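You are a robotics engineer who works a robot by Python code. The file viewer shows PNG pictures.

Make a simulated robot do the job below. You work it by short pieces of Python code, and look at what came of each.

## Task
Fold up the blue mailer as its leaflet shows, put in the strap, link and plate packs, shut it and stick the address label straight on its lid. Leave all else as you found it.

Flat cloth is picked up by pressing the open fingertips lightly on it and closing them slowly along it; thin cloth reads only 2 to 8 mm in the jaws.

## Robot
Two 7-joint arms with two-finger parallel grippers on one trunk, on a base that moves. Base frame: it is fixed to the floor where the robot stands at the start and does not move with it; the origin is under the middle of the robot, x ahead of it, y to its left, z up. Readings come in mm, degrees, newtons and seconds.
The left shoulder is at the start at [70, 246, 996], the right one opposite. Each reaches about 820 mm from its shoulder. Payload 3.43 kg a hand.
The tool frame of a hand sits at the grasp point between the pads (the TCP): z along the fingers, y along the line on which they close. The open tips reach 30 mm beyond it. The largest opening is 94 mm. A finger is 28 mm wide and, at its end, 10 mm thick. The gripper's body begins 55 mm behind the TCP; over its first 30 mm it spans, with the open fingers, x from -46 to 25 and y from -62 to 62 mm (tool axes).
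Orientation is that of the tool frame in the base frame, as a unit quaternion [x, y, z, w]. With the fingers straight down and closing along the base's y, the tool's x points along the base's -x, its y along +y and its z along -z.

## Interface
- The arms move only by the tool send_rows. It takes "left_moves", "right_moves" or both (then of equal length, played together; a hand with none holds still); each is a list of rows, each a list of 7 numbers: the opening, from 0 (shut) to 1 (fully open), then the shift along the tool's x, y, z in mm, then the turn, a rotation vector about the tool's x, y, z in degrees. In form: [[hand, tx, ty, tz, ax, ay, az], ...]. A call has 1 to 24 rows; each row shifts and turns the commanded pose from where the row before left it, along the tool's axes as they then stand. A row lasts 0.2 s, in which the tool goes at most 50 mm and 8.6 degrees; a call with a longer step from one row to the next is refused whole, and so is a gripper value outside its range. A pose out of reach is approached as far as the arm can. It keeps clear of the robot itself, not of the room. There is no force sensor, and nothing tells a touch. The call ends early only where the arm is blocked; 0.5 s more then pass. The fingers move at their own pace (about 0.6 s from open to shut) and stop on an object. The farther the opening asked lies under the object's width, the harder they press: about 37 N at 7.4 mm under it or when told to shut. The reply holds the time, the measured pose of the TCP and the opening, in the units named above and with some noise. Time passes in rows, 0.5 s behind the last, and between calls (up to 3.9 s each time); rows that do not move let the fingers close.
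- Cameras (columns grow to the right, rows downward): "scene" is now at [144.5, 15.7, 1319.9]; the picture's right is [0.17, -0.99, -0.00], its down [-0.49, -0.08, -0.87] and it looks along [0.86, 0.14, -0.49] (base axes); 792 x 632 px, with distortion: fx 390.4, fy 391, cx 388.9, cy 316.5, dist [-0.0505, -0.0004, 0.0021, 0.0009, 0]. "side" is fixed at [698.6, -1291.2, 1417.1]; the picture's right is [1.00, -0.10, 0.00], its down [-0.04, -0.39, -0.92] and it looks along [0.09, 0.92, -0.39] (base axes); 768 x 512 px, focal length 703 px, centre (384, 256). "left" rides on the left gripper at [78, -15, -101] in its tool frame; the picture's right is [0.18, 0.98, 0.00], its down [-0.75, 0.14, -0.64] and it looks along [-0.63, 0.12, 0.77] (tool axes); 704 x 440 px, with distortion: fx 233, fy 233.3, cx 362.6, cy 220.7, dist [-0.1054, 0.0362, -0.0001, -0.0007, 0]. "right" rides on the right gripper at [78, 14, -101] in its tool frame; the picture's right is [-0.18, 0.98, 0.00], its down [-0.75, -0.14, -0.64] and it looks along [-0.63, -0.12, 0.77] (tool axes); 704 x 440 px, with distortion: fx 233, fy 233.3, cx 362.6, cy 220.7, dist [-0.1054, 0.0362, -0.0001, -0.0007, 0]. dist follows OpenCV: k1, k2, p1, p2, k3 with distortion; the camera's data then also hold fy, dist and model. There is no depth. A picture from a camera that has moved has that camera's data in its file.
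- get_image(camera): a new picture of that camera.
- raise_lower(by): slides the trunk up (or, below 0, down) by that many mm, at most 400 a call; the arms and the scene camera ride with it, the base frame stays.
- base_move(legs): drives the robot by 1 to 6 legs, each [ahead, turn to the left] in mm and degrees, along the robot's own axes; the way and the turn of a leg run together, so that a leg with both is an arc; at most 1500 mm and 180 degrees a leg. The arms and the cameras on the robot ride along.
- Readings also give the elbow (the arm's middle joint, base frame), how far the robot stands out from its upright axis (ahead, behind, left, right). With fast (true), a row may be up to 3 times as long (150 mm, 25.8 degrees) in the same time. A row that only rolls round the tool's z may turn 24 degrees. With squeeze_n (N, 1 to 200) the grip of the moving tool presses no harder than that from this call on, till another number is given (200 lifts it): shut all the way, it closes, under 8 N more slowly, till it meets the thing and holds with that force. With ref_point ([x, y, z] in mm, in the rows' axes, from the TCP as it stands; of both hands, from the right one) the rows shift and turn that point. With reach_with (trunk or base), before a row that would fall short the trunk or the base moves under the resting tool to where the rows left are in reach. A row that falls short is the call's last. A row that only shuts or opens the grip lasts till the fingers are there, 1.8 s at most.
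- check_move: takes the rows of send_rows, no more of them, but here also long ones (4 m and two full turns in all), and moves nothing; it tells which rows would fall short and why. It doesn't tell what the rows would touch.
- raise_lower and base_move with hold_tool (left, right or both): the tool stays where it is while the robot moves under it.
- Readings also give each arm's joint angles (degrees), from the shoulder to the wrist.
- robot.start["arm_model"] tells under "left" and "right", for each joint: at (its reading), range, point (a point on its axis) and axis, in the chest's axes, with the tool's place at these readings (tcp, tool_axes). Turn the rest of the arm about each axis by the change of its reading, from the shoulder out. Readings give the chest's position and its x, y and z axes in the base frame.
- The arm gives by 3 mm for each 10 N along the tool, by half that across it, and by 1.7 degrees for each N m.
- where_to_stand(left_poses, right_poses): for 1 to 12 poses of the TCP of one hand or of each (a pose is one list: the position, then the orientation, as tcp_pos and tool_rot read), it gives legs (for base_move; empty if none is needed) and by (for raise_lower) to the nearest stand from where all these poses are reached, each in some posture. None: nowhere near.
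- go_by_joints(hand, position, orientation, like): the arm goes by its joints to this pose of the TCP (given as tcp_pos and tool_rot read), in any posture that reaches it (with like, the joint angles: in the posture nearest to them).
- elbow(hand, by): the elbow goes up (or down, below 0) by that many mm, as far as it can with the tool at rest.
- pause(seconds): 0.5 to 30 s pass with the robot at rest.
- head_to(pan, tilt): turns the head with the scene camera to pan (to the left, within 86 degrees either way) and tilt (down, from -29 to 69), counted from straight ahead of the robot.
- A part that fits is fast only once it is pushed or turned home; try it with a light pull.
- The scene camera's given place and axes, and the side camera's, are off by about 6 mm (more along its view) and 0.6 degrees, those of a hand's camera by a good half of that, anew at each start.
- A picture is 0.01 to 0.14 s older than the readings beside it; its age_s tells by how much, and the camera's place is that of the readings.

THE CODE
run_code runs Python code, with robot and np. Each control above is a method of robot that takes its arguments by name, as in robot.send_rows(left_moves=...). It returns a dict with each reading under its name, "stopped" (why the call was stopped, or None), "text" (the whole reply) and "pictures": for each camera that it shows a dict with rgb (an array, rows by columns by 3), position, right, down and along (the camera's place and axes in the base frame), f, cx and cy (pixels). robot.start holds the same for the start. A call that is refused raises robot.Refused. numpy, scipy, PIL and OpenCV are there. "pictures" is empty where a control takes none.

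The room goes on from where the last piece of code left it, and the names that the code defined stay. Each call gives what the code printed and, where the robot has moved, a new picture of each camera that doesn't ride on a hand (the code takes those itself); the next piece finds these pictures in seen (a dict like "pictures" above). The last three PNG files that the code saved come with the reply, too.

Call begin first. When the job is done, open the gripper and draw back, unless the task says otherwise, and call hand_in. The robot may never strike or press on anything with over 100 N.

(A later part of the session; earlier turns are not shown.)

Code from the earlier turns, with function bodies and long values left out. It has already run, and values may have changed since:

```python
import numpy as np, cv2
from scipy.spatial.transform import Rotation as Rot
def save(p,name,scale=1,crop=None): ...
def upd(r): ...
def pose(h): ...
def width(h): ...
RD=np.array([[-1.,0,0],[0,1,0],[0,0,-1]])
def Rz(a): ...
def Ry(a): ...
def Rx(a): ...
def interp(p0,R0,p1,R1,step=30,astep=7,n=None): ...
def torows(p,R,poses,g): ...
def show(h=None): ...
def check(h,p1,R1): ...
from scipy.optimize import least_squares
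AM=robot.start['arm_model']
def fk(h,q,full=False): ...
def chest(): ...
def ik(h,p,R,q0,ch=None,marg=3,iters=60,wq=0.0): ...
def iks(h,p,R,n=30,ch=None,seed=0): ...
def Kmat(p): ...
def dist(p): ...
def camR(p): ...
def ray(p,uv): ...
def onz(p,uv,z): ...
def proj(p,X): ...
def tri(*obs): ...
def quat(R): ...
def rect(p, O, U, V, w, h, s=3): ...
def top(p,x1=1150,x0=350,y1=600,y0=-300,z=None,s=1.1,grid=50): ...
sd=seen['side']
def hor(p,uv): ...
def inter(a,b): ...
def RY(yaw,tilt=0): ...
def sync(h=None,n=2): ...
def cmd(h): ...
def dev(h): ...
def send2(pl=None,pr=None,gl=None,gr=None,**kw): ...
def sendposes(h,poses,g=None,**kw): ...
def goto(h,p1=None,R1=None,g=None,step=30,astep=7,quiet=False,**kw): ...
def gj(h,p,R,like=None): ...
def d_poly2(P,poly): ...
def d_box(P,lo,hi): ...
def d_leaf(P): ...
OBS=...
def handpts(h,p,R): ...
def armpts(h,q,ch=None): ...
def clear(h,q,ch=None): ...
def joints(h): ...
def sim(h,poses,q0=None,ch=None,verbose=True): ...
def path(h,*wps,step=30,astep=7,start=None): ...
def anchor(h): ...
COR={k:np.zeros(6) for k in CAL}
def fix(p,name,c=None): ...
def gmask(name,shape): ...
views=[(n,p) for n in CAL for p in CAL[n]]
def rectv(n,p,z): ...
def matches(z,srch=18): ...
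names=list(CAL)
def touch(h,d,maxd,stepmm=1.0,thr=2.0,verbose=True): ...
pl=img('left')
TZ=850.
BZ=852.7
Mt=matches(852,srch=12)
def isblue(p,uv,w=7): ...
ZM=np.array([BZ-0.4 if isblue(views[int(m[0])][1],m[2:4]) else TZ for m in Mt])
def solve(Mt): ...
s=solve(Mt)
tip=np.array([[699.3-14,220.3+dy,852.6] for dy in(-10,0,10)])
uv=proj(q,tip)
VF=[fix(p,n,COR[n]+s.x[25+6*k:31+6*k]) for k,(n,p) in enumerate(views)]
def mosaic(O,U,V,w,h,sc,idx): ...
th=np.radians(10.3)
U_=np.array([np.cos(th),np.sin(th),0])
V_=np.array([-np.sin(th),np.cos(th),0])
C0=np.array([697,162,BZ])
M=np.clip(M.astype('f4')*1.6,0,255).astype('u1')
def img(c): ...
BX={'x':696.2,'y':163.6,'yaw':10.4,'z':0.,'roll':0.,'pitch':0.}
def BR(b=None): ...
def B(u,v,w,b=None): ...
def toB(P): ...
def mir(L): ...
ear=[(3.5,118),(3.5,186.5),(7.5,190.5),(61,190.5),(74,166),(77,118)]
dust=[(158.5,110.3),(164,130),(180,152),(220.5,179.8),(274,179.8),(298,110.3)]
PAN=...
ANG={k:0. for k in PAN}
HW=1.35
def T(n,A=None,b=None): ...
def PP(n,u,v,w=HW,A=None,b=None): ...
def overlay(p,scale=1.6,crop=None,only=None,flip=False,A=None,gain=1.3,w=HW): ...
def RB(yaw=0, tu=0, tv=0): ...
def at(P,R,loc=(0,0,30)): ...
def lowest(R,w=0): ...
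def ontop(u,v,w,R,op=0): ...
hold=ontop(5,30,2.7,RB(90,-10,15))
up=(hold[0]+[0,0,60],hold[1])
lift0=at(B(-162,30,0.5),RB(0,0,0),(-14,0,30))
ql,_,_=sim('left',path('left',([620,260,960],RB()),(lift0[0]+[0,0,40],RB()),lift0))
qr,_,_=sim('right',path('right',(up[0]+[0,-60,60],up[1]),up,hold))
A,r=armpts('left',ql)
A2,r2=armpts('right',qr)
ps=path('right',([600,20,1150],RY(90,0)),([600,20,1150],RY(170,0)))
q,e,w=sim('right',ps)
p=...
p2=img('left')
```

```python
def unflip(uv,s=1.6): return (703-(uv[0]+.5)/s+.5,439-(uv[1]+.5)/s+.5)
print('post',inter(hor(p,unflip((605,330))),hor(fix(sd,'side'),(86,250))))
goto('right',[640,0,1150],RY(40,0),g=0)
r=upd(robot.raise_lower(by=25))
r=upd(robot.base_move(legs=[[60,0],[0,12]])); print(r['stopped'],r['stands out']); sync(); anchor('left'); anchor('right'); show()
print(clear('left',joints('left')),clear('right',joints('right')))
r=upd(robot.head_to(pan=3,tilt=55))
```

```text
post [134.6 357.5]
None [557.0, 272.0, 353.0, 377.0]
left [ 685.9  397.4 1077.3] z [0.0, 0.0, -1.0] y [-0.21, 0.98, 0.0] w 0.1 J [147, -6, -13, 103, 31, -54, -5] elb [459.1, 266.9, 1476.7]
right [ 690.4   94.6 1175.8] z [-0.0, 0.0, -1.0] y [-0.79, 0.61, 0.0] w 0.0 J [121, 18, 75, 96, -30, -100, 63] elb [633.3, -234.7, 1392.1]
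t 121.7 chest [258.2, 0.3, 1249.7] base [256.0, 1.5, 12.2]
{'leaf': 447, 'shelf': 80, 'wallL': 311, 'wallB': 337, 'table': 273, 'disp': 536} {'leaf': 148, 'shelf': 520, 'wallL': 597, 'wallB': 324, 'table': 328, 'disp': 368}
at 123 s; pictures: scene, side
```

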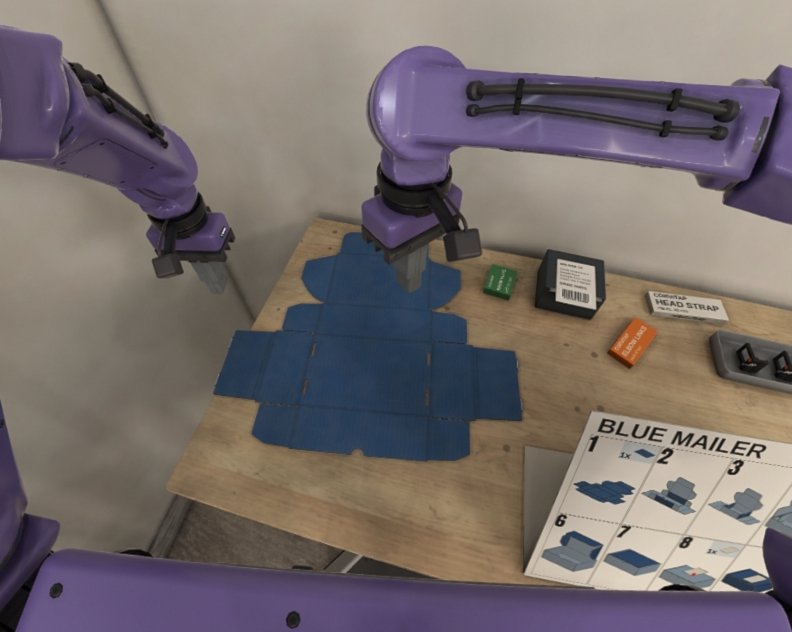

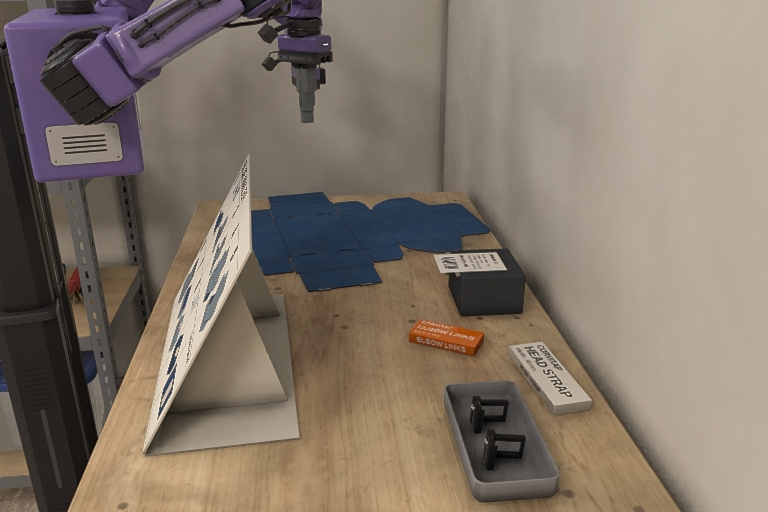

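```python
OBS['shelf']=lambda P:d_box(P,[-900,345,0],[145,800,2000])
OBS['table']=lambda P:d_box(P,[400,-900,815],[1085,424,850])
def pair(ql,qr):
    A,r=armpts('left',ql); A2,r2=armpts('right',qr); return round((np.linalg.norm(A[:,None]-A2[None],axis=2)-r[:,None]-r2[None]).min())
r=upd(robot.elbow(hand='left',by=-60)); show('left'); print(clear('left',joints('left')))
VV=35
hold=ontop(5,VV,2.7,RB(90,-10,15)); up=(hold[0]+[0,0,60],hold[1])
def liftpose(th,rad,tilt,v=VV,dz=0.3):
    R=RB(0,tilt,0); t=np.radians(th); return at(B(-76.5-rad*np.cos(t),v,dz+rad*np.sin(t)),R,(-14,0,30))
lift0=liftpose(0,86,0)
ql,_,_=sim('left',path('left',([600,260,980],RB()),(lift0[0]+[0,0,40],RB()),lift0))
qr,_,_=sim('right',path('right',(up[0]+[0,-40,60],up[1]),up,hold))
print(pair(ql,qr))
for th in (20,40,60,80,90):
    ql,_,_=sim('left',[liftpose(th,76,min(th,25))],ql); print(pair(ql,qr))
```

```text
left [ 685.7  397.2 1077.6] z [-0.0, 0.0, -1.0] y [-0.21, 0.98, 0.0] w 0.1 J [144, 40, 22, 104, -34, -71, 49] elb [392.2, 460.0, 1418.2]
t 124.8 chest [258.1, 0.0, 1250.3] base [256.0, 1.5, 12.2]
{'leaf': 451, 'shelf': 95, 'wallL': 254, 'wallB': 338, 'table': 283, 'disp': 535}
sim left err 0.1 q [126, -10, 24, 131, -103, -16, 133] {}
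sim right err 0.0 q [73, 3, 81, 66, -64, -77, -8] {'leaf': -10, 'table': 72}
73
sim left err 0.0 q [121, -1, 31, 140, -123, -55, 168] {}
107
sim left err 0.0 q [124, 0, 32, 143, -123, -60, 171] {}
106
sim left err 0.0 q [129, 2, 32, 142, -120, -54, 164] {}
88
sim left err 0.0 q [131, 3, 31, 139, -119, -48, 158] {}
67
sim left err 0.0 q [132, 3, 31, 138, -118, -46, 155] {}
56
at 125 s; pictures: scene, side
```

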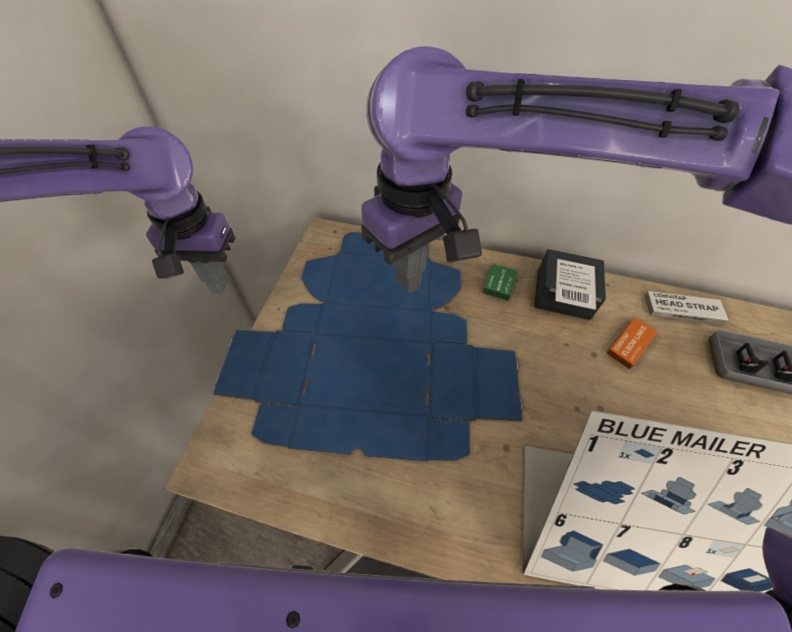

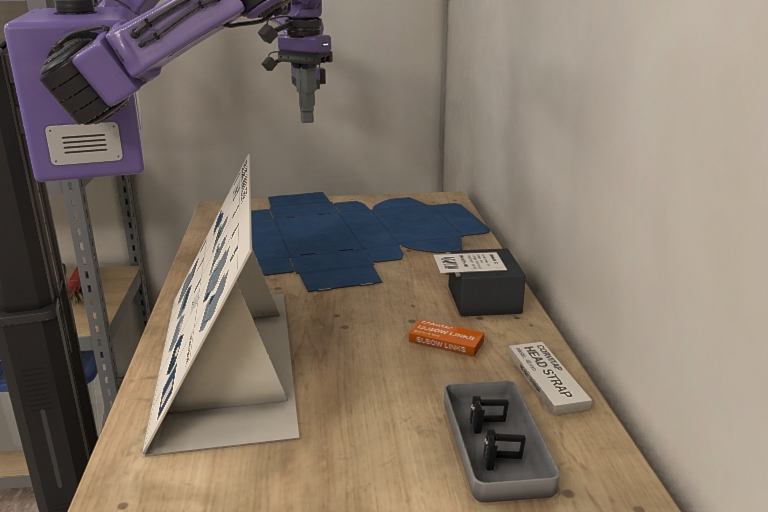

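```python
def swivel(h,q,dirn,n=60,ch=None,dq=3.0):
    # walk the null space; dirn>0 raises the elbow at first
    c,C=chest() if ch is None else ch
    P0,Q0=fk(h,q); out=[]; prev=None; rg=np.array(AM[h]['range'])
    for i in range(n):
        P,Q,pts,axs=fk(h,q,True); J=np.vstack([np.cross(axs,P-pts).T,200*axs.T]); N=np.linalg.svd(J)[2][-1]
        if prev is None:
            if (fk(h,q+N,True)[2][3][2]-pts[3][2])*dirn<0: N=-N
        elif N@prev<0: N=-N
        prev=N; q2=q+N*dq
        if (q2<rg[:,0]+2).any() or (q2>rg[:,1]-2).any(): break
        q,e,pts=ik(h,C@P0+c,C@Q0,q2,(c,C),marg=1); out.append((q,pts[3]))
    return out
for q,e in swivel('right',joints('right'),1)[::4]: print(np.round(q),e)
print()
for q,e in swivel('right',qr,1)[::4]: print(np.round(q),e,clear('right',q)['leaf'])
```

```text
[122.  18.  74.  96. -29. -99.  62.] [ 629.7 -235.2 1396. ]
[128.  16.  68.  96. -26. -93.  57.] [ 615.6 -229.5 1418.2]
[134.  13.  62.  96. -22. -88.  51.] [ 599.7 -221.4 1438.8]
[139.  10.  56.  96. -17. -83.  46.] [ 582.1 -211.  1457.1]
[144.   7.  51.  96. -12. -79.  40.] [ 563.4 -198.5 1472.9]
[148.   3.  46.  96.  -6. -76.  34.] [ 544.  -184.1 1485.6]
[152.  -1.  41.  96.   1. -74.  28.] [ 524.2 -168.4 1495.2]
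[156.  -6.  37.  96.   8. -72.  22.] [ 504.4 -151.5 1501.6]
[159. -10.  33.  96.  16. -71.  16.] [ 485.  -133.6 1504.7]
[162. -15.  30.  96.  24. -71.  10.] [ 466.  -115.1 1504.5]
[165. -20.  26.  96.  32. -72.   4.] [ 447.8  -96.1 1501.2]

[ 74.   3.  79.  66. -62. -76.  -8.] [ 647.7 -155.4 1167.3] -6
[ 79.   2.  72.  66. -56. -71. -11.] [ 651.5 -149.3 1187.4] 11
[ 84.   0.  65.  66. -50. -66. -14.] [ 652.8 -141.3 1206.7] 27
[ 88.  -2.  59.  66. -43. -61. -18.] [ 652.  -131.7 1224.6] 41
[ 92.  -4.  53.  66. -36. -57. -22.] [ 649.2 -121.1 1240.9] 55
[ 95.  -7.  47.  66. -28. -54. -26.] [ 644.6 -109.7 1255.2] 66
[ 98. -10.  42.  66. -20. -52. -31.] [ 638.6  -98.  1267.5] 77
[101. -13.  37.  66. -11. -50. -36.] [ 631.6  -86.1 1277.8] 85
[103. -16.  32.  66.  -2. -48. -41.] [ 623.5  -74.2 1286.3] 92
[105. -20.  27.  66.   7. -47. -47.] [ 614.7  -62.4 1293. ] 99
at 125 s; pictures: none, as the robot has not moved
```

```python
r=upd(robot.elbow(hand='right',by=95)); show('right')
def liftpose(th,rad,tilt,v=VV,dz=0.3,tv=0):
    R=RB(0,tilt,tv); t=np.radians(th); return at(B(-76.5-rad*np.cos(t),v,dz+rad*np.sin(t)),R,(-14,0,30))
print('A')
qr,_,_=sim('right',path('right',(up[0]+[0,-40,60],up[1]),up,hold))
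print('B: left holds, right lifts')
VB=-35
holdL=ontop(5,VB,2.7,RB(-90,-10,-15)); upL=(holdL[0]+[0,0,60],holdL[1])
ql,_,_=sim('left',path('left',(upL[0]+[0,40,60],upL[1]),upL,holdL))
l0=liftpose(0,86,0,VB)
qr,_,_=sim('right',path('right',([570,90,1000],RB()),(l0[0]+[0,0,40],RB()),l0)); print(pair(ql,qr))
for th in (20,40,60,80,90):
    qr,_,_=sim('right',[liftpose(th,76,min(th,25),VB)],qr); print(pair(ql,qr))
```

```text
right [ 690.3   94.1 1175.8] z [-0.0, 0.0, -1.0] y [-0.79, 0.61, 0.0] w 0.0 J [148, 4, 47, 96, -6, -76, 35] elb [544.0, -186.2, 1485.2]
t 126.3 chest [258.4, 0.2, 1249.9] base [256.0, 1.5, 12.2]
A
sim right err 0.0 q [93, -5, 51, 66, -33, -56, -23] {'leaf': 59, 'table': 71}
B: left holds, right lifts
sim left err 0.0 q [94, 20, 54, 86, -46, -58, -28] {'table': 71}
sim right err 0.2 q [121, -22, 41, 112, -62, -30, 117] {}
73
sim right err 0.0 q [120, -22, 48, 119, -92, -53, 160] {}
107
sim right err 0.0 q [124, -22, 50, 121, -92, -57, 163] {}
106
sim right err 0.0 q [126, -18, 50, 121, -90, -56, 157] {}
88
sim right err 0.0 q [126, -15, 49, 119, -88, -55, 151] {}
67
sim right err 0.0 q [126, -14, 48, 117, -88, -54, 148] {}
56
at 126 s; pictures: scene, side
```

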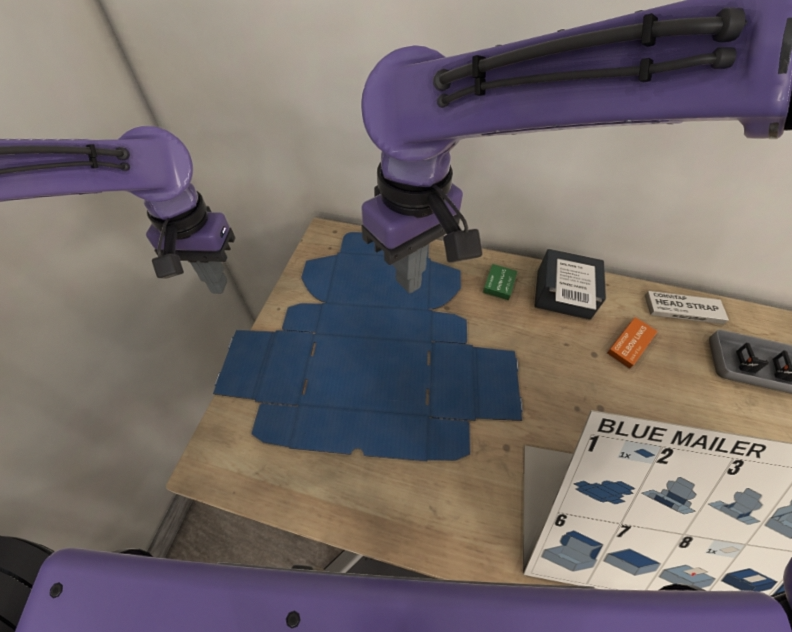

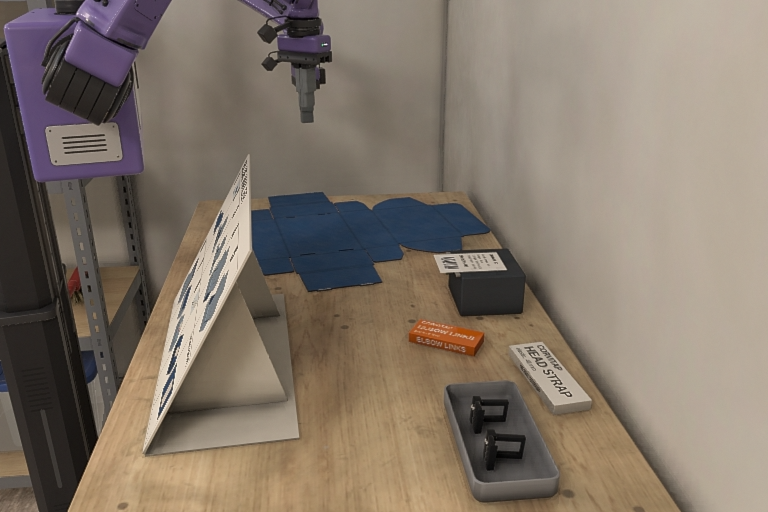

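```python
def safe(h,ps,g=None,minleaf=25,**kw):
    q,e,w=sim(h,ps,verbose=False)
    if e>3 or w['leaf']<minleaf or w['shelf']<20 or w['wallL']<30 or w['wallB']<15 or w['disp']<5 or w['table']<3:
        print('REFUSE',h,round(e,1),np.round(q),w); raise RuntimeError('unsafe')
    ok=sendposes(h,ps,g,**kw)
    c=clear(h,joints(h))
    if min(c['leaf'],c['shelf'])<25: print('near',c)
    if not ok: raise RuntimeError('stopped')
    return ok
def mv(h,*wps,g=None,step=30,astep=7,**kw):
    return safe(h,path(h,*wps,step=step,astep=astep),g,**kw)
def dz(w,d): return (w[0]+np.array([0,0,d]),w[1])
VB=-45
l0=liftpose(0,86,0,VB)
mv('right',([590,80,1020],RB()),dz(l0,50)); show('right')
holdL=ontop(0,VB,2.7,RB(-90,-10,-15))
mv('left',(holdL[0]+[0,60,120],holdL[1]),dz(holdL,15)); mv('left',dz(holdL,-3),step=4); print(dev('left'),holdL[0],pose('left')[0])
mv('right',dz(l0,6),step=15); mv('right',dz(l0,-1.5),step=3); print(dev('right'),l0[0],pose('right')[0]); show()
def views3(crop=None,sc=1.6,ov=True):
    pl,pr=img('left'),img('right')
    if ov: save(overlay(pl,sc,flip=True),'l'); save(overlay(pr,sc,flip=True),'r')
    else: save(pl['rgb'][::-1,::-1],'l',sc); save(pr['rgb'][::-1,::-1],'r',sc)
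    return pl,pr
pl,pr=views3()
```

```text
right [532.   87.8 930.3] z [-0.0, 0.0, -1.0] y [-0.18, 0.98, 0.0] w 0.0 J [121, -8, 49, 118, -64, -44, 120] elb [608.5, -108.8, 1379.3]
t 129.9 chest [257.7, 0.6, 1250.9] base [256.0, 1.5, 12.2]
(array([-0.5,  0.7,  2.2]), array([-0.1, -0.2, -0. ])) [708.1 127.8 886.5] [707.6 128.5 885.7]
(array([-1. ,  0.5,  2.7]), array([0.2, 0. , 0. ])) [530.7  87.5 880.3] [529.7  88.  881.5]
left [707.5 128.4 885.5] z [-0.12, -0.28, -0.95] y [0.98, 0.13, -0.16] w 0.1 J [94, 18, 54, 86, -46, -57, -27] elb [537.1, 383.6, 1252.8]
right [529.7  88.  881.5] z [-0.0, 0.0, -1.0] y [-0.18, 0.98, 0.0] w 0.0 J [112, -11, 45, 114, -74, -43, 126] elb [624.7, -99.4, 1333.8]
t 137.8 chest [257.1, 0.2, 1250.2] base [256.0, 1.5, 12.2]
at 138 s; pictures: scene, side, l.png, r.png
```

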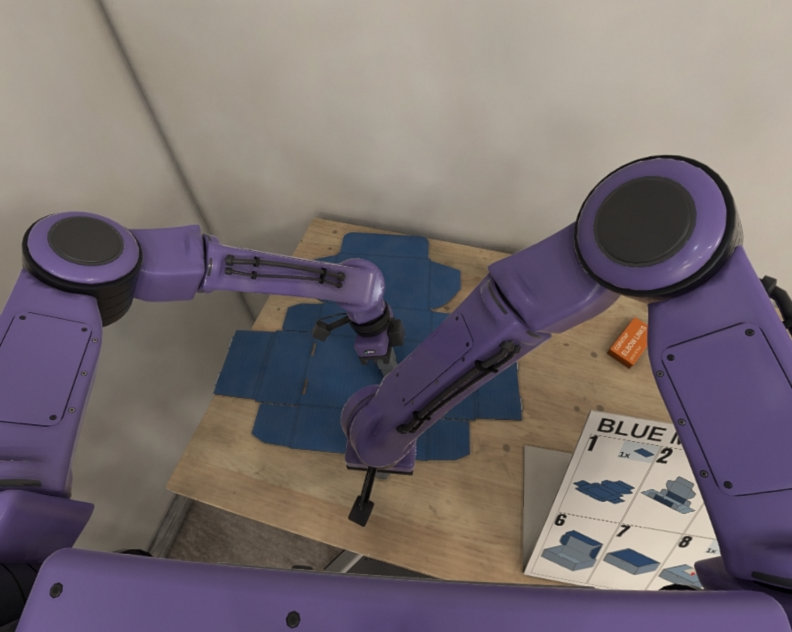

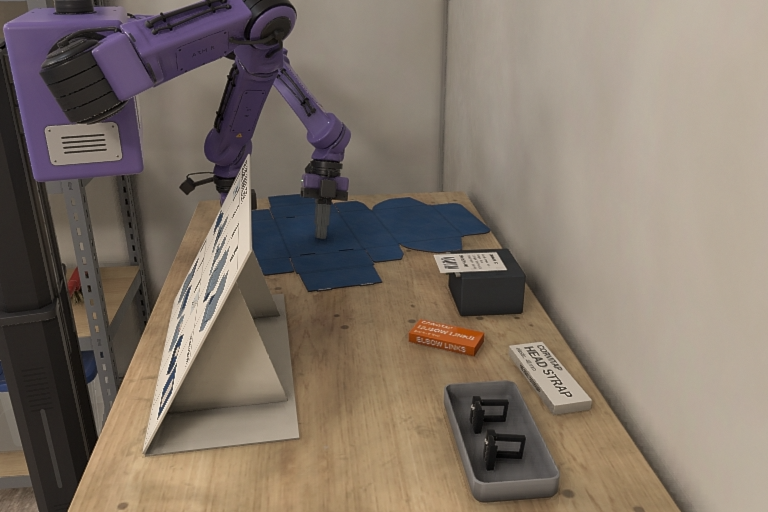

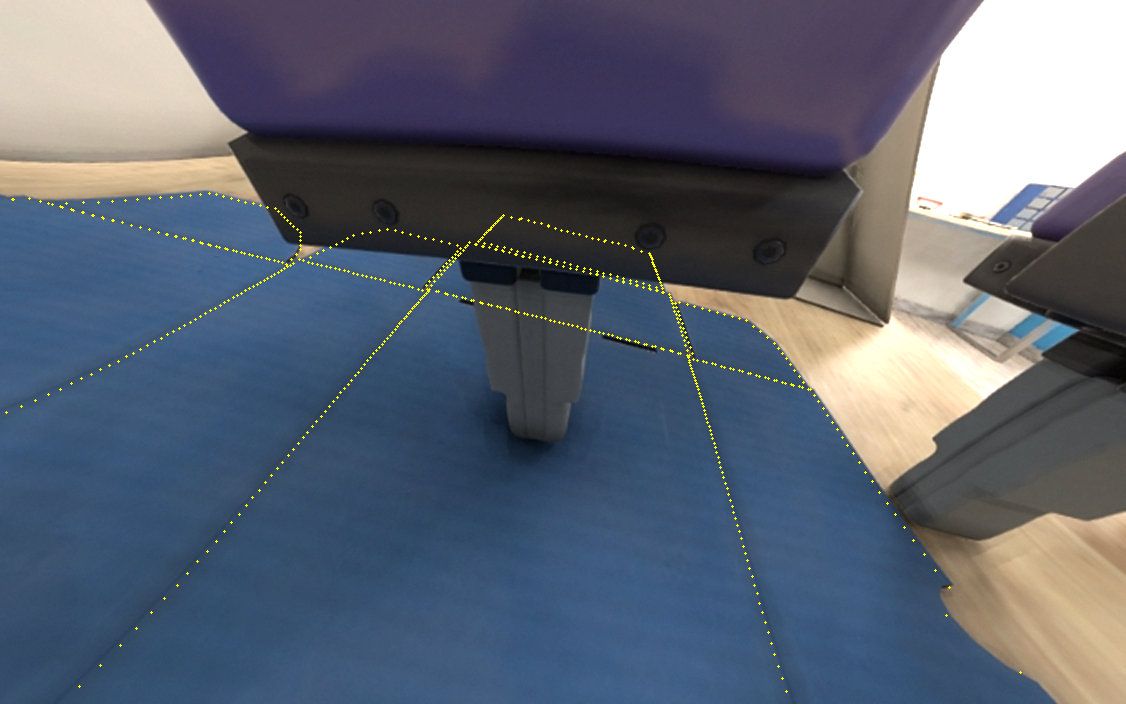

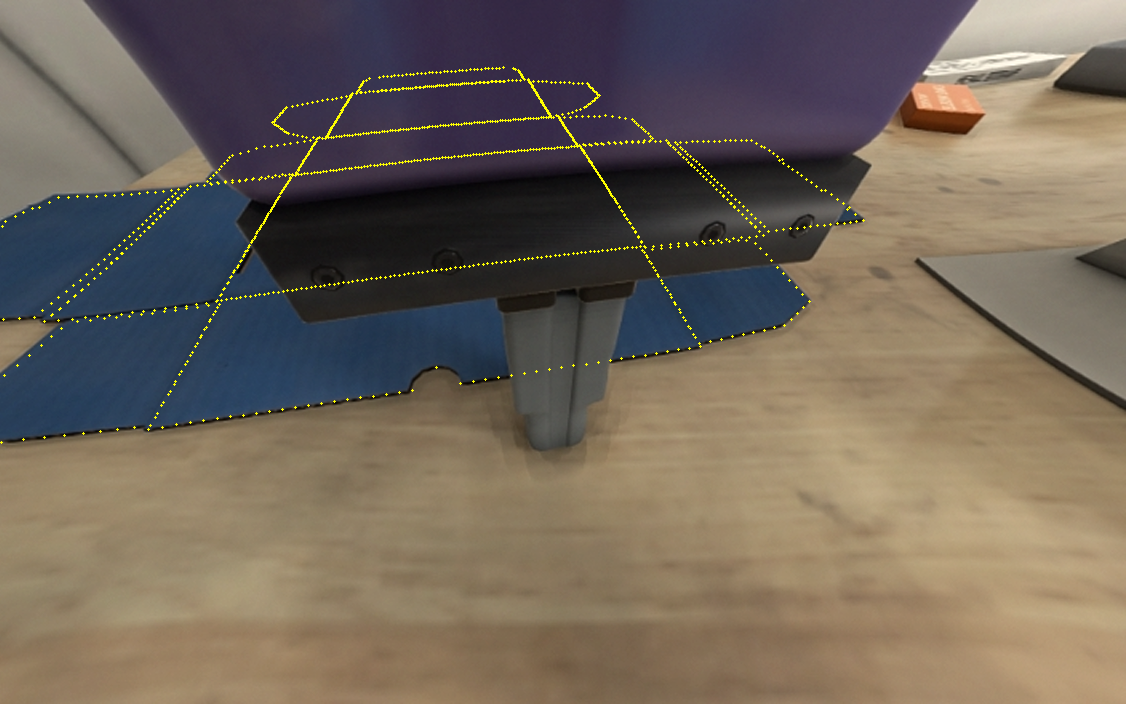

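```python
goto('right',cmd('right')[0]+[0,0,5],quiet=True); upd(robot.pause(seconds=0.5)); print(dev('right'))
touch('right',[0,0,-1],9,thr=4)
zt=pose('right')[0][2]; print(zt)
```

```text
(array([ 0.1,  0.1, -1.5]), array([0.2, 0. , 0. ]))
[(-882.8, -882.3), (-881.8, -881.2), (-880.8, -880.1), (-879.8, -880.3), (-878.8, -879.9), (-877.8, -879.9), (-876.8, -879.9)]
879.9
at 142 s; pictures: scene, side
```

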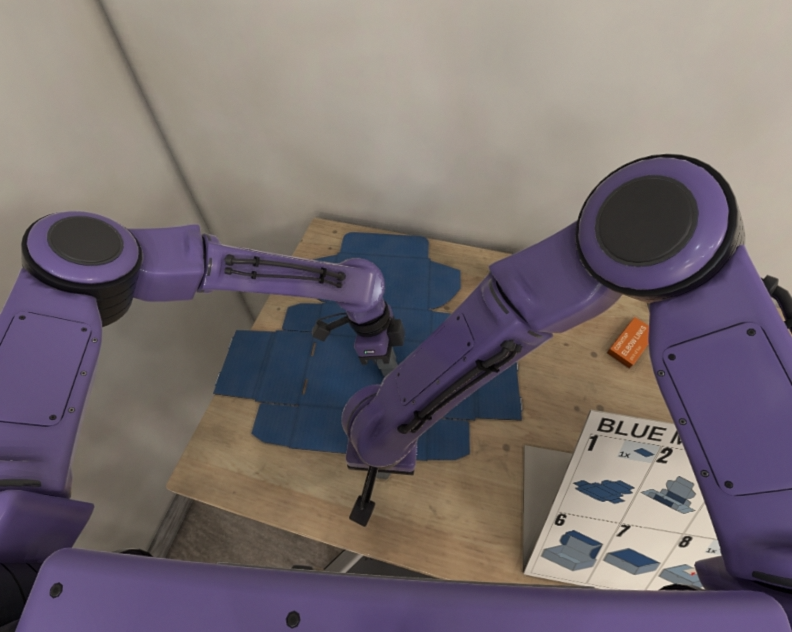

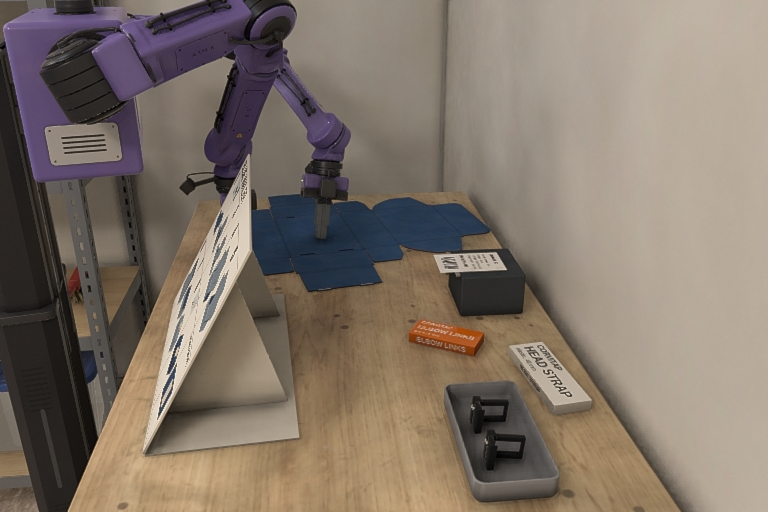

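```python
def tipB(h,loc=(0,0,30)):
    p,R=pose(h); return toB(p+R@np.array(loc,float))
for rad in (84,82,80,78,76.5,75):
    sendposes('right',[liftpose(0,rad,0,VB,dz=-0.8)]); print(rad,tipB('right',(-14,0,30)),dev('right')[0],tipB('left'))
for ths in ((2,4,6),(8,11,14),(17,20)):
    sendposes('right',[liftpose(t,75,0,VB,dz=0) for t in ths]); print(ths,tipB('right',(-14,0,30)),dev('right')[0],tipB('left'))
ANG['F']=20
pl,pr=views3()
```

```text
84 [-161.7  -45.1    0.7] [-1.2 -0.4  1.5] [ -0.4 -44.3   6.9]
82 [-160.7  -44.4   -0.9] [-2.3  0.1 -0.1] [ -0.3 -44.3   7. ]
80 [-159.1  -45.4   -1.2] [-2.4 -1.  -0.4] [ -0.3 -44.3   7. ]
78 [-156.3  -45.5    0.5] [-1.6 -0.8  1.4] [ -0.3 -44.3   7. ]
76.5 [-153.7  -45.5   -0. ] [-0.6 -0.6  0.8] [  0.1 -44.2   7.1]
75 [-153.5  -45.5   -0.1] [-1.7 -0.9  0.8] [ -0.  -44.2   7.1]
(2, 4, 6) [-151.   -45.3    7.7] [ 0.3 -0.3 -0.1] [  0.9 -45.3   8. ]
(8, 11, 14) [-149.9  -45.4   18.2] [-0.4 -0.6  0.1] [  0.8 -45.3   8. ]
(17, 20) [-146.9  -44.3   25.4] [ 0.   0.6 -0.3] [  0.8 -45.3   8. ]
at 148 s; pictures: scene, side, l.png, r.png
```

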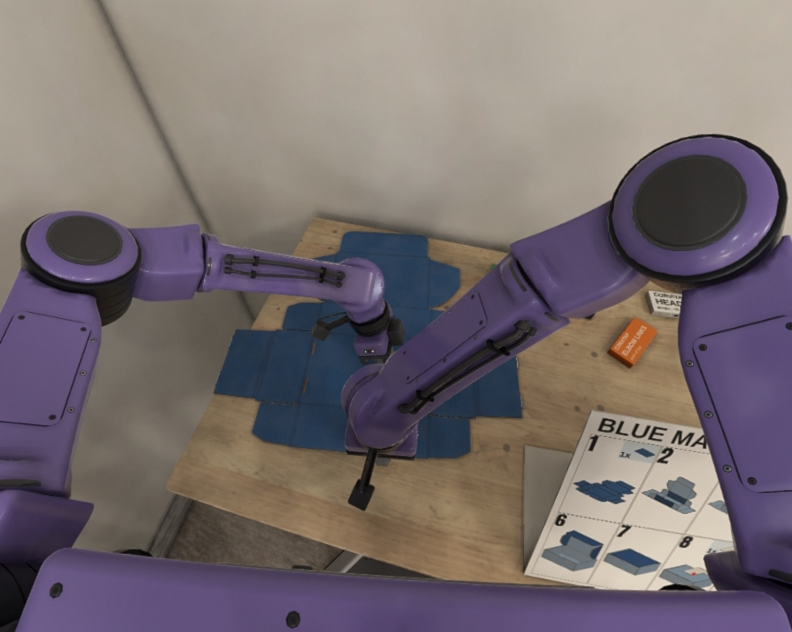

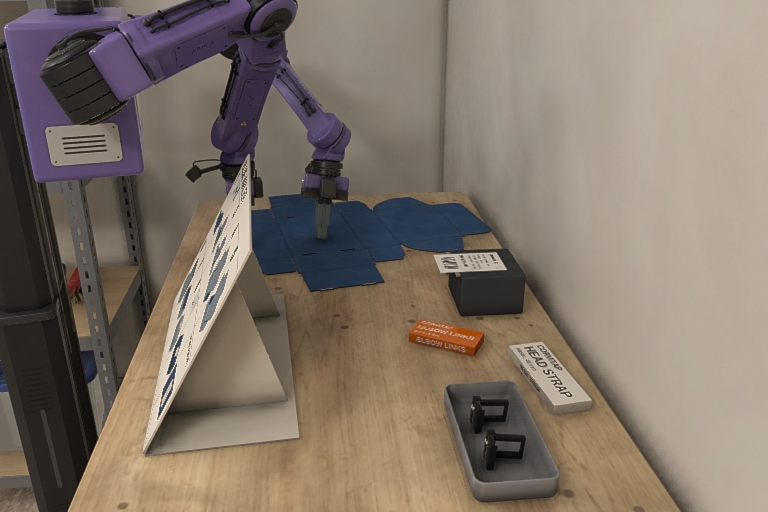

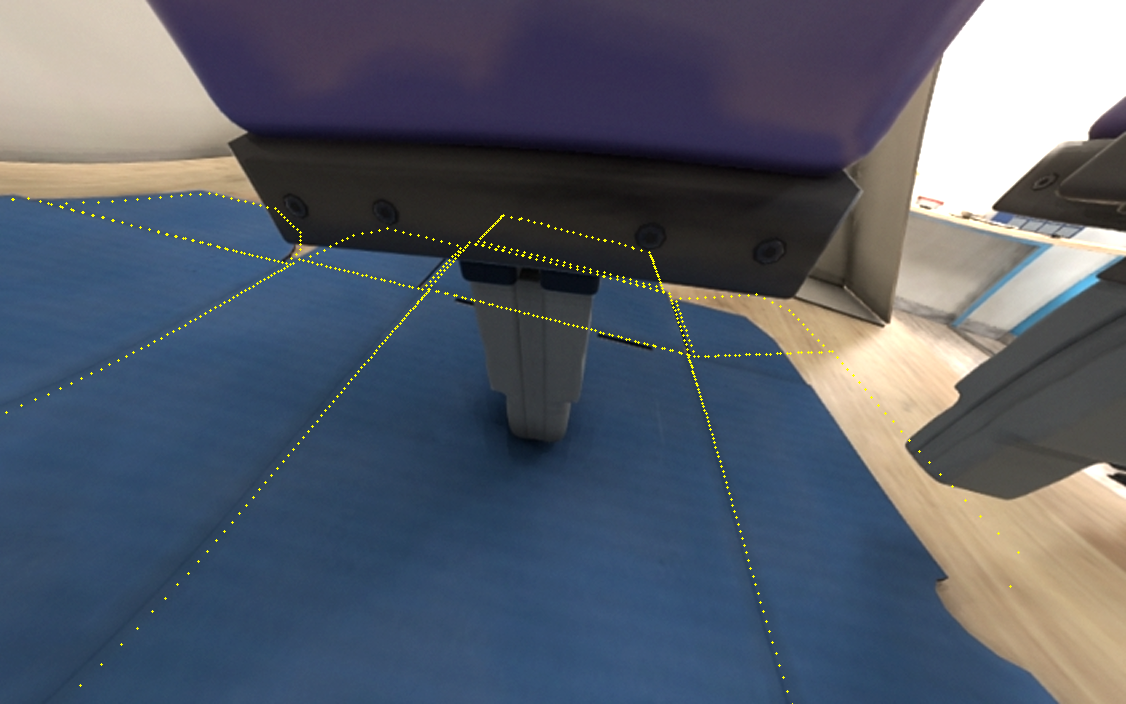

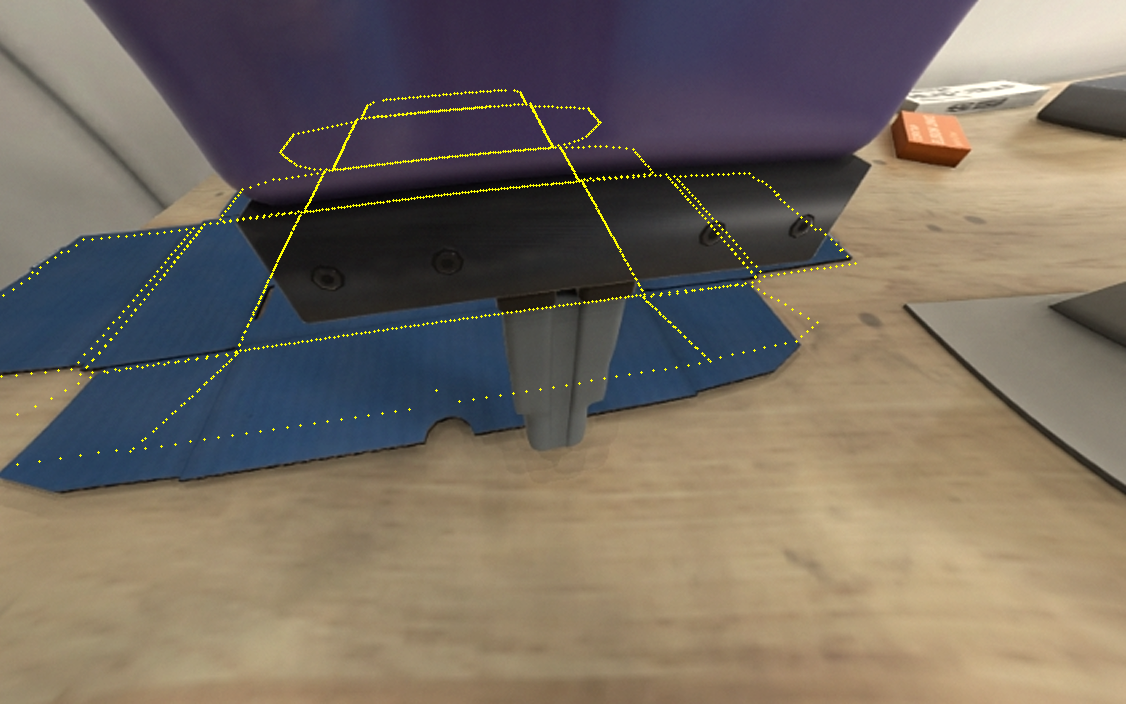

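```python
ANG['F']=0
mv('right',(cmd('right')[0]+[-10,0,50],None))
p,R=cmd('left'); goto('left',p+[0,0,-2],quiet=True); print(dev('left'),tipB('left'))
Ud=BR()[:,0]; p,R=cmd('left')
goto('left',p-Ud*40,step=5,quiet=True); print(dev('left'),tipB('left'))
BX['x']-=Ud[0]*37; BX['y']-=Ud[1]*37
pl,pr=views3()
```

```text
(array([ 0.7, -0.2,  4.9]), array([ 0. , -0.3, -0.1])) [  0.8 -45.3   7.8]
(array([2.8, 0.1, 4.6]), array([-0. , -0.6,  0.1])) [-36.9 -45.5   7.5]
at 152 s; pictures: scene, side, l.png, r.png
```

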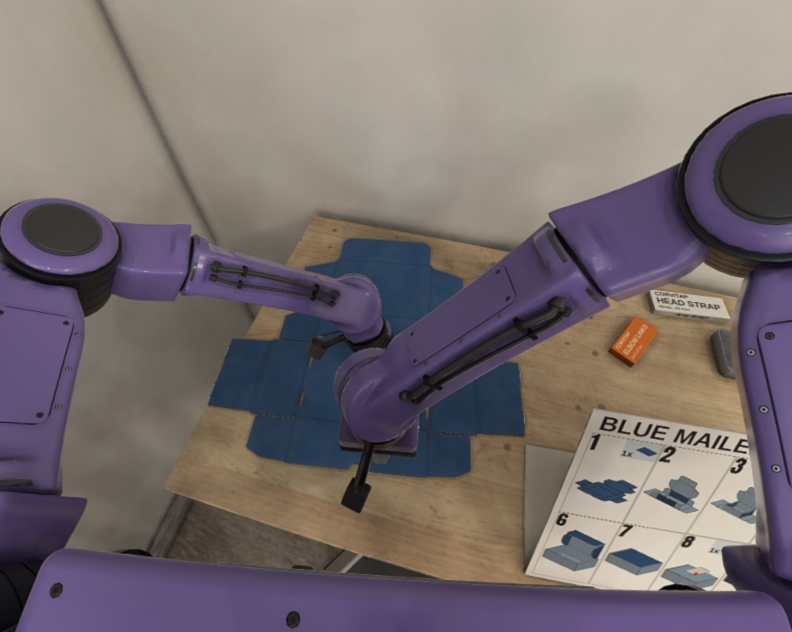

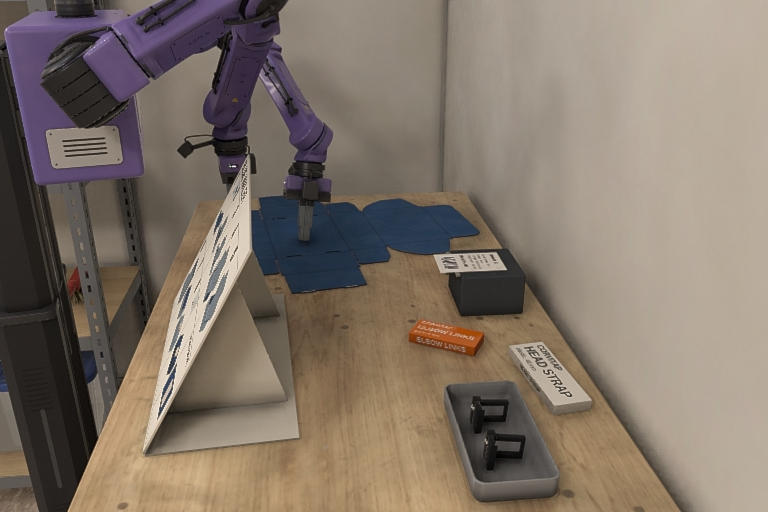

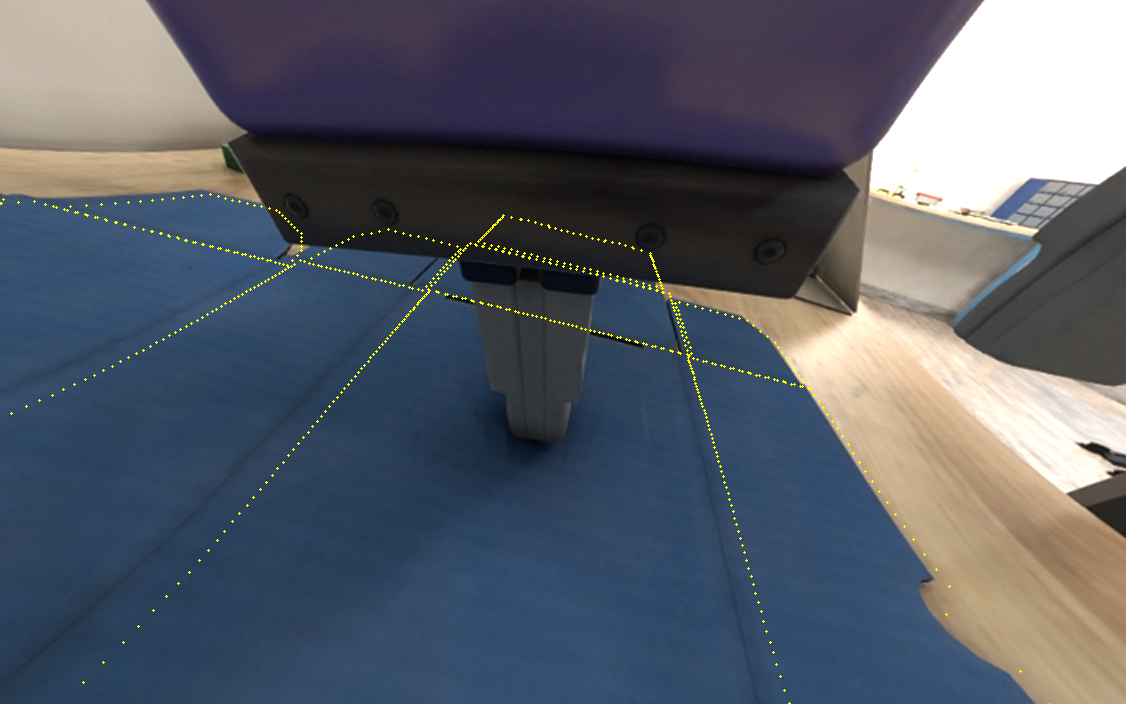

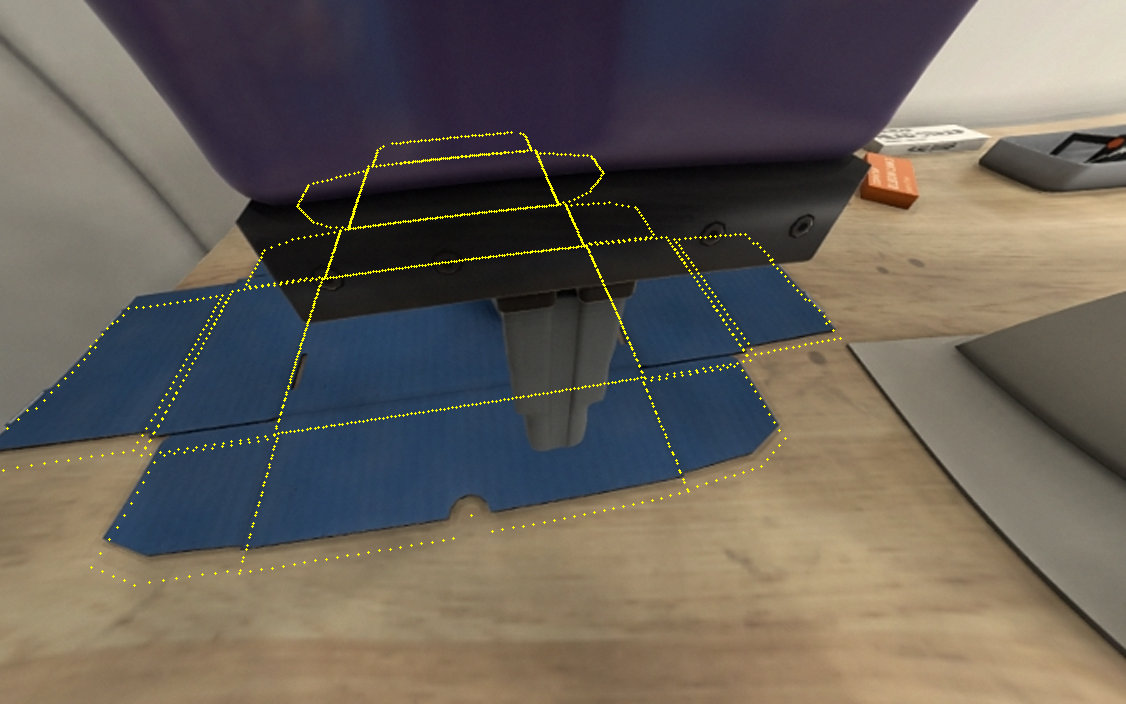

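```python
from scipy.spatial import cKDTree
def masks(p):
    a=cv2.GaussianBlur(p['rgb'].astype('f4'),(0,0),0.6); r,g,b=a[...,0],a[...,1],a[...,2]
    blue=(b>1.35*r+2)&(g>1.12*r)&(b>g)&(b>22)
    bg=(r>1.04*b)&(r>60)&(g>b)
    blue=cv2.morphologyEx(blue.astype('u1'),cv2.MORPH_OPEN,np.ones((2,2),'u1'))>0 if False else blue
    return blue,bg
def obs_edges(p,nmax=700):
    blue,bg=masks(p); bu=blue.astype('u1')
    n,lab,st,_=cv2.connectedComponentsWithStats(bu); keep=st[:,4]>150; keep[0]=False; blue=keep[lab]
    near=cv2.dilate(bg.astype('u1'),np.ones((7,7),'u1'))>0
    pts=[]
    for dy,dx in((0,1),(1,0)):
        a=blue[:blue.shape[0]-dy,:blue.shape[1]-dx]; b=blue[dy:,dx:]; y,x=np.nonzero((a!=b)&near[:blue.shape[0]-dy,:blue.shape[1]-dx]); pts.append(np.c_[x+dx/2,y+dy/2])
    pts=np.vstack(pts)
    if len(pts)>nmax: pts=pts[np.random.RandomState(0).choice(len(pts),nmax,replace=False)]
    return pts
def segs(p,A,b,only=None):
    out=[]; o=np.array(p['position'])
    for n in (PAN if only is None else only):
        R,t=T(n,A,b); w=2.7 if (R.T@(o-t))[2]>HW else 0
        P=np.array([(u,v,w) for u,v in PAN[n][3]])@R.T+t; out.append(np.stack([P,np.roll(P,-1,0)],1))
    return np.vstack(out)
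def segdist(o,D,Sg):
    # angular distance of rays D to segments, signed; returns matrix
    a=Sg[:,0]-o; b=Sg[:,1]-o; a=a/np.linalg.norm(a,axis=1)[:,None]; b=b/np.linalg.norm(b,axis=1)[:,None]
    n=np.cross(a,b); n/=np.linalg.norm(n,axis=1)[:,None]+1e-12
    s=D@n.T; ina=(D@np.cross(n,a).T>=0)&(D@np.cross(b,n).T>=0)
    e=np.sqrt(np.maximum(0,2-2*np.maximum(D@a.T,D@b.T)))
    return np.where(ina,np.abs(s),e),s
def fit(pics,free=('x','y','yaw'),only=None,gates=(14,7,3,2),clicks=(),apply=True,prior=None):
    E=[(p,ray(p,obs_edges(p))) for p in pics]
    b=dict(BX); A=dict(ANG); x0=np.array([b[k] if k in b else A[k] for k in free]); x=x0.copy()
    def setx(x):
        for k,v in zip(free,x): (b if k in b else A)[k]=float(v)
    for gate in gates:
        for it in range(2):
            setx(x); asg=[]
            for p,D in E:
                d,_=segdist(np.array(p['position']),D,segs(p,A,b,only)); j=d.argmin(1); ok=d.min(1)*p['f']<gate; asg.append((D[ok],j[ok]))
            def res(x):
                setx(x); r=[]
                for (p,_),(D,j) in zip(E,asg):
                    Sg=segs(p,A,b,only)[j]-np.array(p['position']); n=np.cross(Sg[:,0],Sg[:,1]); n/=np.linalg.norm(n,axis=1)[:,None]+1e-12
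                    r.append((D*n).sum(1)*p['f'])
                for p,uv,pn,loc in clicks: r.append(6*(proj(p,PP(pn,*loc,A=A,b=b))[0]-np.array(uv)))
                r.append((x-x0)*0.15); return np.concatenate(r)
            s=least_squares(res,x,loss='soft_l1',f_scale=max(1,gate/4),max_nfev=8); x=s.x
    setx(x); J=s.jac; sdv=np.sqrt(np.diag(np.linalg.inv(J.T@J)))
    print('fit',{k:(round(float(v),1),round(float(e),1)) for k,v,e in zip(free,x,sdv)},'n',[(len(a[0]),len(e[1])) for a,e in zip(asg,E)],'rms',round(float(np.sqrt(np.mean(s.fun**2))),2))
    if apply: BX.update(b); ANG.update(A)
def allpics(): return {c:img(c) for c in('left','right','scene','side')}
P4=allpics(); fit([P4['right'],P4['scene']],gates=(25,14,7,3,2)); fit([P4['left']],apply=False); fit([P4['right']],apply=False); fit([P4['scene']],apply=False); fit([P4['side']],apply=False)
```

```text
fit {'x': (670.5, 0.1), 'y': (158.5, 0.1), 'yaw': (9.8, 0.0)} n [(647, 700), (476, 700)] rms 0.62
fit {'x': (666.7, 0.1), 'y': (160.9, 0.2), 'yaw': (10.0, 0.1)} n [(527, 700)] rms 0.52
fit {'x': (670.3, 0.1), 'y': (158.6, 0.1), 'yaw': (9.8, 0.0)} n [(646, 700)] rms 0.38
fit {'x': (671.6, 0.2), 'y': (158.3, 0.2), 'yaw': (9.9, 0.0)} n [(475, 700)] rms 0.74
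fit {'x': (666.8, 0.3), 'y': (163.4, 0.4), 'yaw': (10.2, 0.1)} n [(553, 700)] rms 0.83
at 152 s; pictures: none, as the robot has not moved
```

```python
p,R=cmd('left'); goto('left',p+[0,0,40],step=10); upd(robot.pause(seconds=1))
P4=allpics()
for c in P4: fit([P4[c]],apply=False)
show()
goto('left',p+[0,30,100],RB(-90,0,0)); upd(robot.pause(seconds=1))
P4=allpics()
for c in P4: fit([P4[c]],apply=False)
show()
```

```text
fit {'x': (667.5, 0.1), 'y': (161.4, 0.2), 'yaw': (9.6, 0.0)} n [(618, 700)] rms 0.48
fit {'x': (668.7, 0.1), 'y': (158.2, 0.2), 'yaw': (9.8, 0.0)} n [(642, 700)] rms 0.41
fit {'x': (670.0, 0.1), 'y': (158.0, 0.2), 'yaw': (9.8, 0.0)} n [(489, 700)] rms 0.75
fit {'x': (665.6, 0.2), 'y': (163.2, 0.4), 'yaw': (10.1, 0.1)} n [(584, 700)] rms 0.87
left [668.5 119.1 921. ] z [-0.12, -0.28, -0.95] y [0.98, 0.13, -0.17] w 0.1 J [103, 22, 51, 100, -47, -54, -20] elb [523.4, 397.7, 1290.0]
right [536.3  88.8 954.1] z [-0.0, 0.0, -1.0] y [-0.18, 0.98, 0.0] w 0.0 J [121, -3, 54, 120, -61, -52, 121] elb [620.7, -136.4, 1377.7]
t 154.2 chest [258.1, -0.9, 1244.2] base [256.0, 1.5, 12.2]
fit {'x': (669.2, 0.1), 'y': (160.6, 0.2), 'yaw': (9.6, 0.0)} n [(653, 700)] rms 0.4
fit {'x': (668.7, 0.1), 'y': (158.1, 0.1), 'yaw': (9.8, 0.0)} n [(642, 700)] rms 0.38
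fit {'x': (670.1, 0.2), 'y': (157.9, 0.2), 'yaw': (9.7, 0.0)} n [(459, 700)] rms 0.78
fit {'x': (665.6, 0.2), 'y': (162.8, 0.4), 'yaw': (10.1, 0.1)} n [(623, 700)] rms 0.87
left [666.9 150.  982. ] z [0.0, 0.0, -1.0] y [0.99, 0.17, 0.0] w 0.1 J [120, 16, 46, 109, -52, -59, -4] elb [514.3, 366.9, 1375.5]
right [536.3  88.7 954. ] z [-0.0, 0.0, -1.0] y [-0.18, 0.98, 0.0] w 0.0 J [120, -3, 53, 119, -62, -51, 121] elb [619.5, -134.0, 1381.8]
t 156.5 chest [257.4, -1.3, 1250.3] base [256.0, 1.5, 12.2]
at 156 s; pictures: scene, side
```

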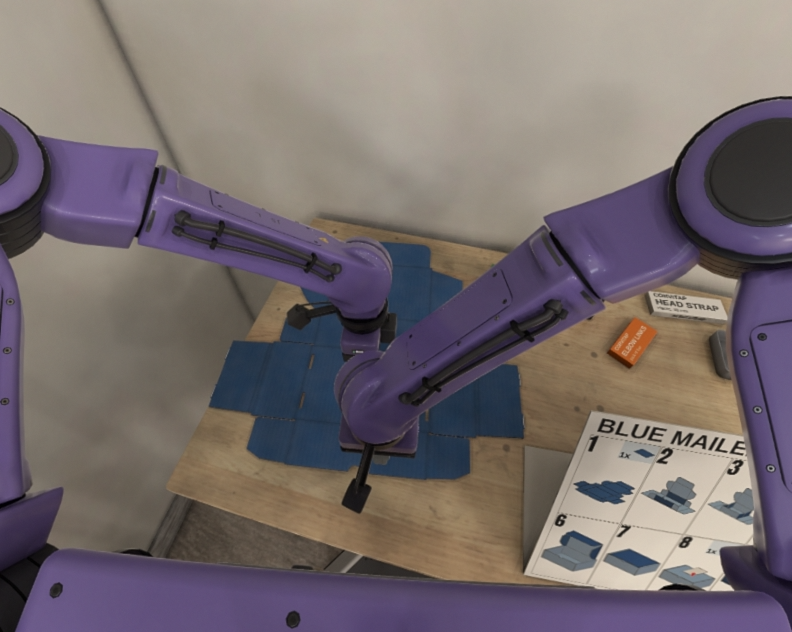

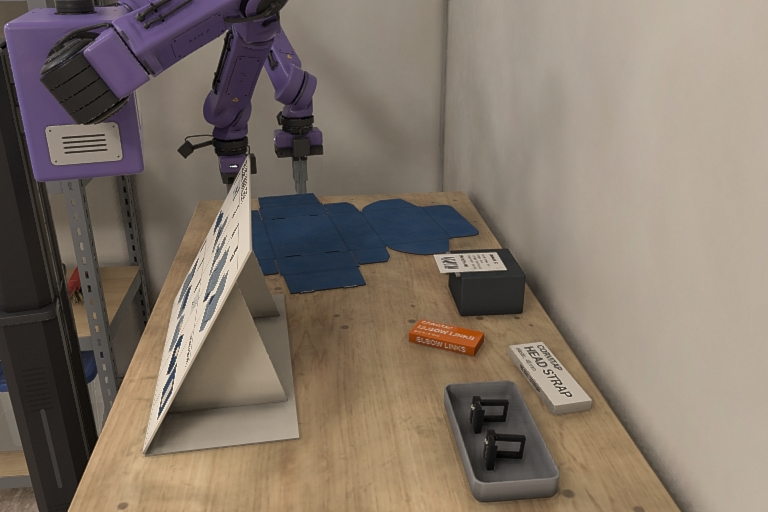

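```python
fit([P4['left'],P4['right'],P4['scene']])
OP=60
def padpose(th,rad,tilt,v=VB,dz=0.0):
    R=RB(90,tilt,0); t=np.radians(th); return at(B(-76.5-rad*np.cos(t),v,dz+rad*np.sin(t)),R,(0,OP/2,30))
l0=padpose(0,85,3.5,dz=0.6)
holdL=ontop(15,VB,2.7,RB(-90,-12,-10))
mv('left',dz(holdL,15)); mv('left',dz(holdL,-5.5),step=4); print(dev('left')[0])
mv('right',dz(l0,50),g=OP/94); print(width('right')); print(pair(joints('left'),joints('right')))
mv('right',dz(l0,6),step=15); mv('right',dz(l0,-1.0),step=3); print(dev('right')[0],tipB('right',(0,OP/2,30)))
for rad in (82,79,76,73):
    sendposes('right',[padpose(0,rad,3.5,dz=-0.6)]); print(rad,tipB('right',(0,OP/2,30)),dev('right')[0],tipB('left'))
for ths in (((1.5,72.5),(3,72),(4.5,71.5),(6,71)),((8,70.7),(11,70.4),(14,70))):
    sendposes('right',[padpose(t,r_,3.5+t*0.5) for t,r_ in ths]); print(ths,tipB('right',(0,OP/2,30)),dev('right')[0],tipB('left'))
pl,pr=views3()
```

```text
fit {'x': (669.0, 0.1), 'y': (158.5, 0.1), 'yaw': (9.8, 0.0)} n [(641, 700), (642, 700), (456, 700)] rms 0.6
[-0.7 -0.8  3.6]
60.0
53
[-1.2 -0.8  2.1] [-162.8  -45.6    1.6]
82 [-162.5  -45.5    1.6] [-3.8 -1.2  2.1] [ 14.3 -45.6   5.2]
79 [-157.8  -45.4    0.5] [-2.2 -0.8  1. ] [ 14.3 -45.6   5.2]
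76 [-156.6  -45.2    1.2] [-3.9 -0.9  1.7] [ 14.4 -45.6   5.3]
73 [-153.5  -46.2    1.1] [-3.5 -1.8  1.4] [ 14.1 -45.7   5.8]
((1.5, 72.5), (3, 72), (4.5, 71.5), (6, 71)) [-149.7  -46.     6.6] [-1.9 -1.2 -1.1] [ 15.7 -45.1   6.5]
((8, 70.7), (11, 70.4), (14, 70)) [-147.1  -45.8   17.3] [-2.3 -1.3  0.2] [ 16.2 -45.1   6.5]
at 169 s; pictures: scene, side, l.png, r.png
```

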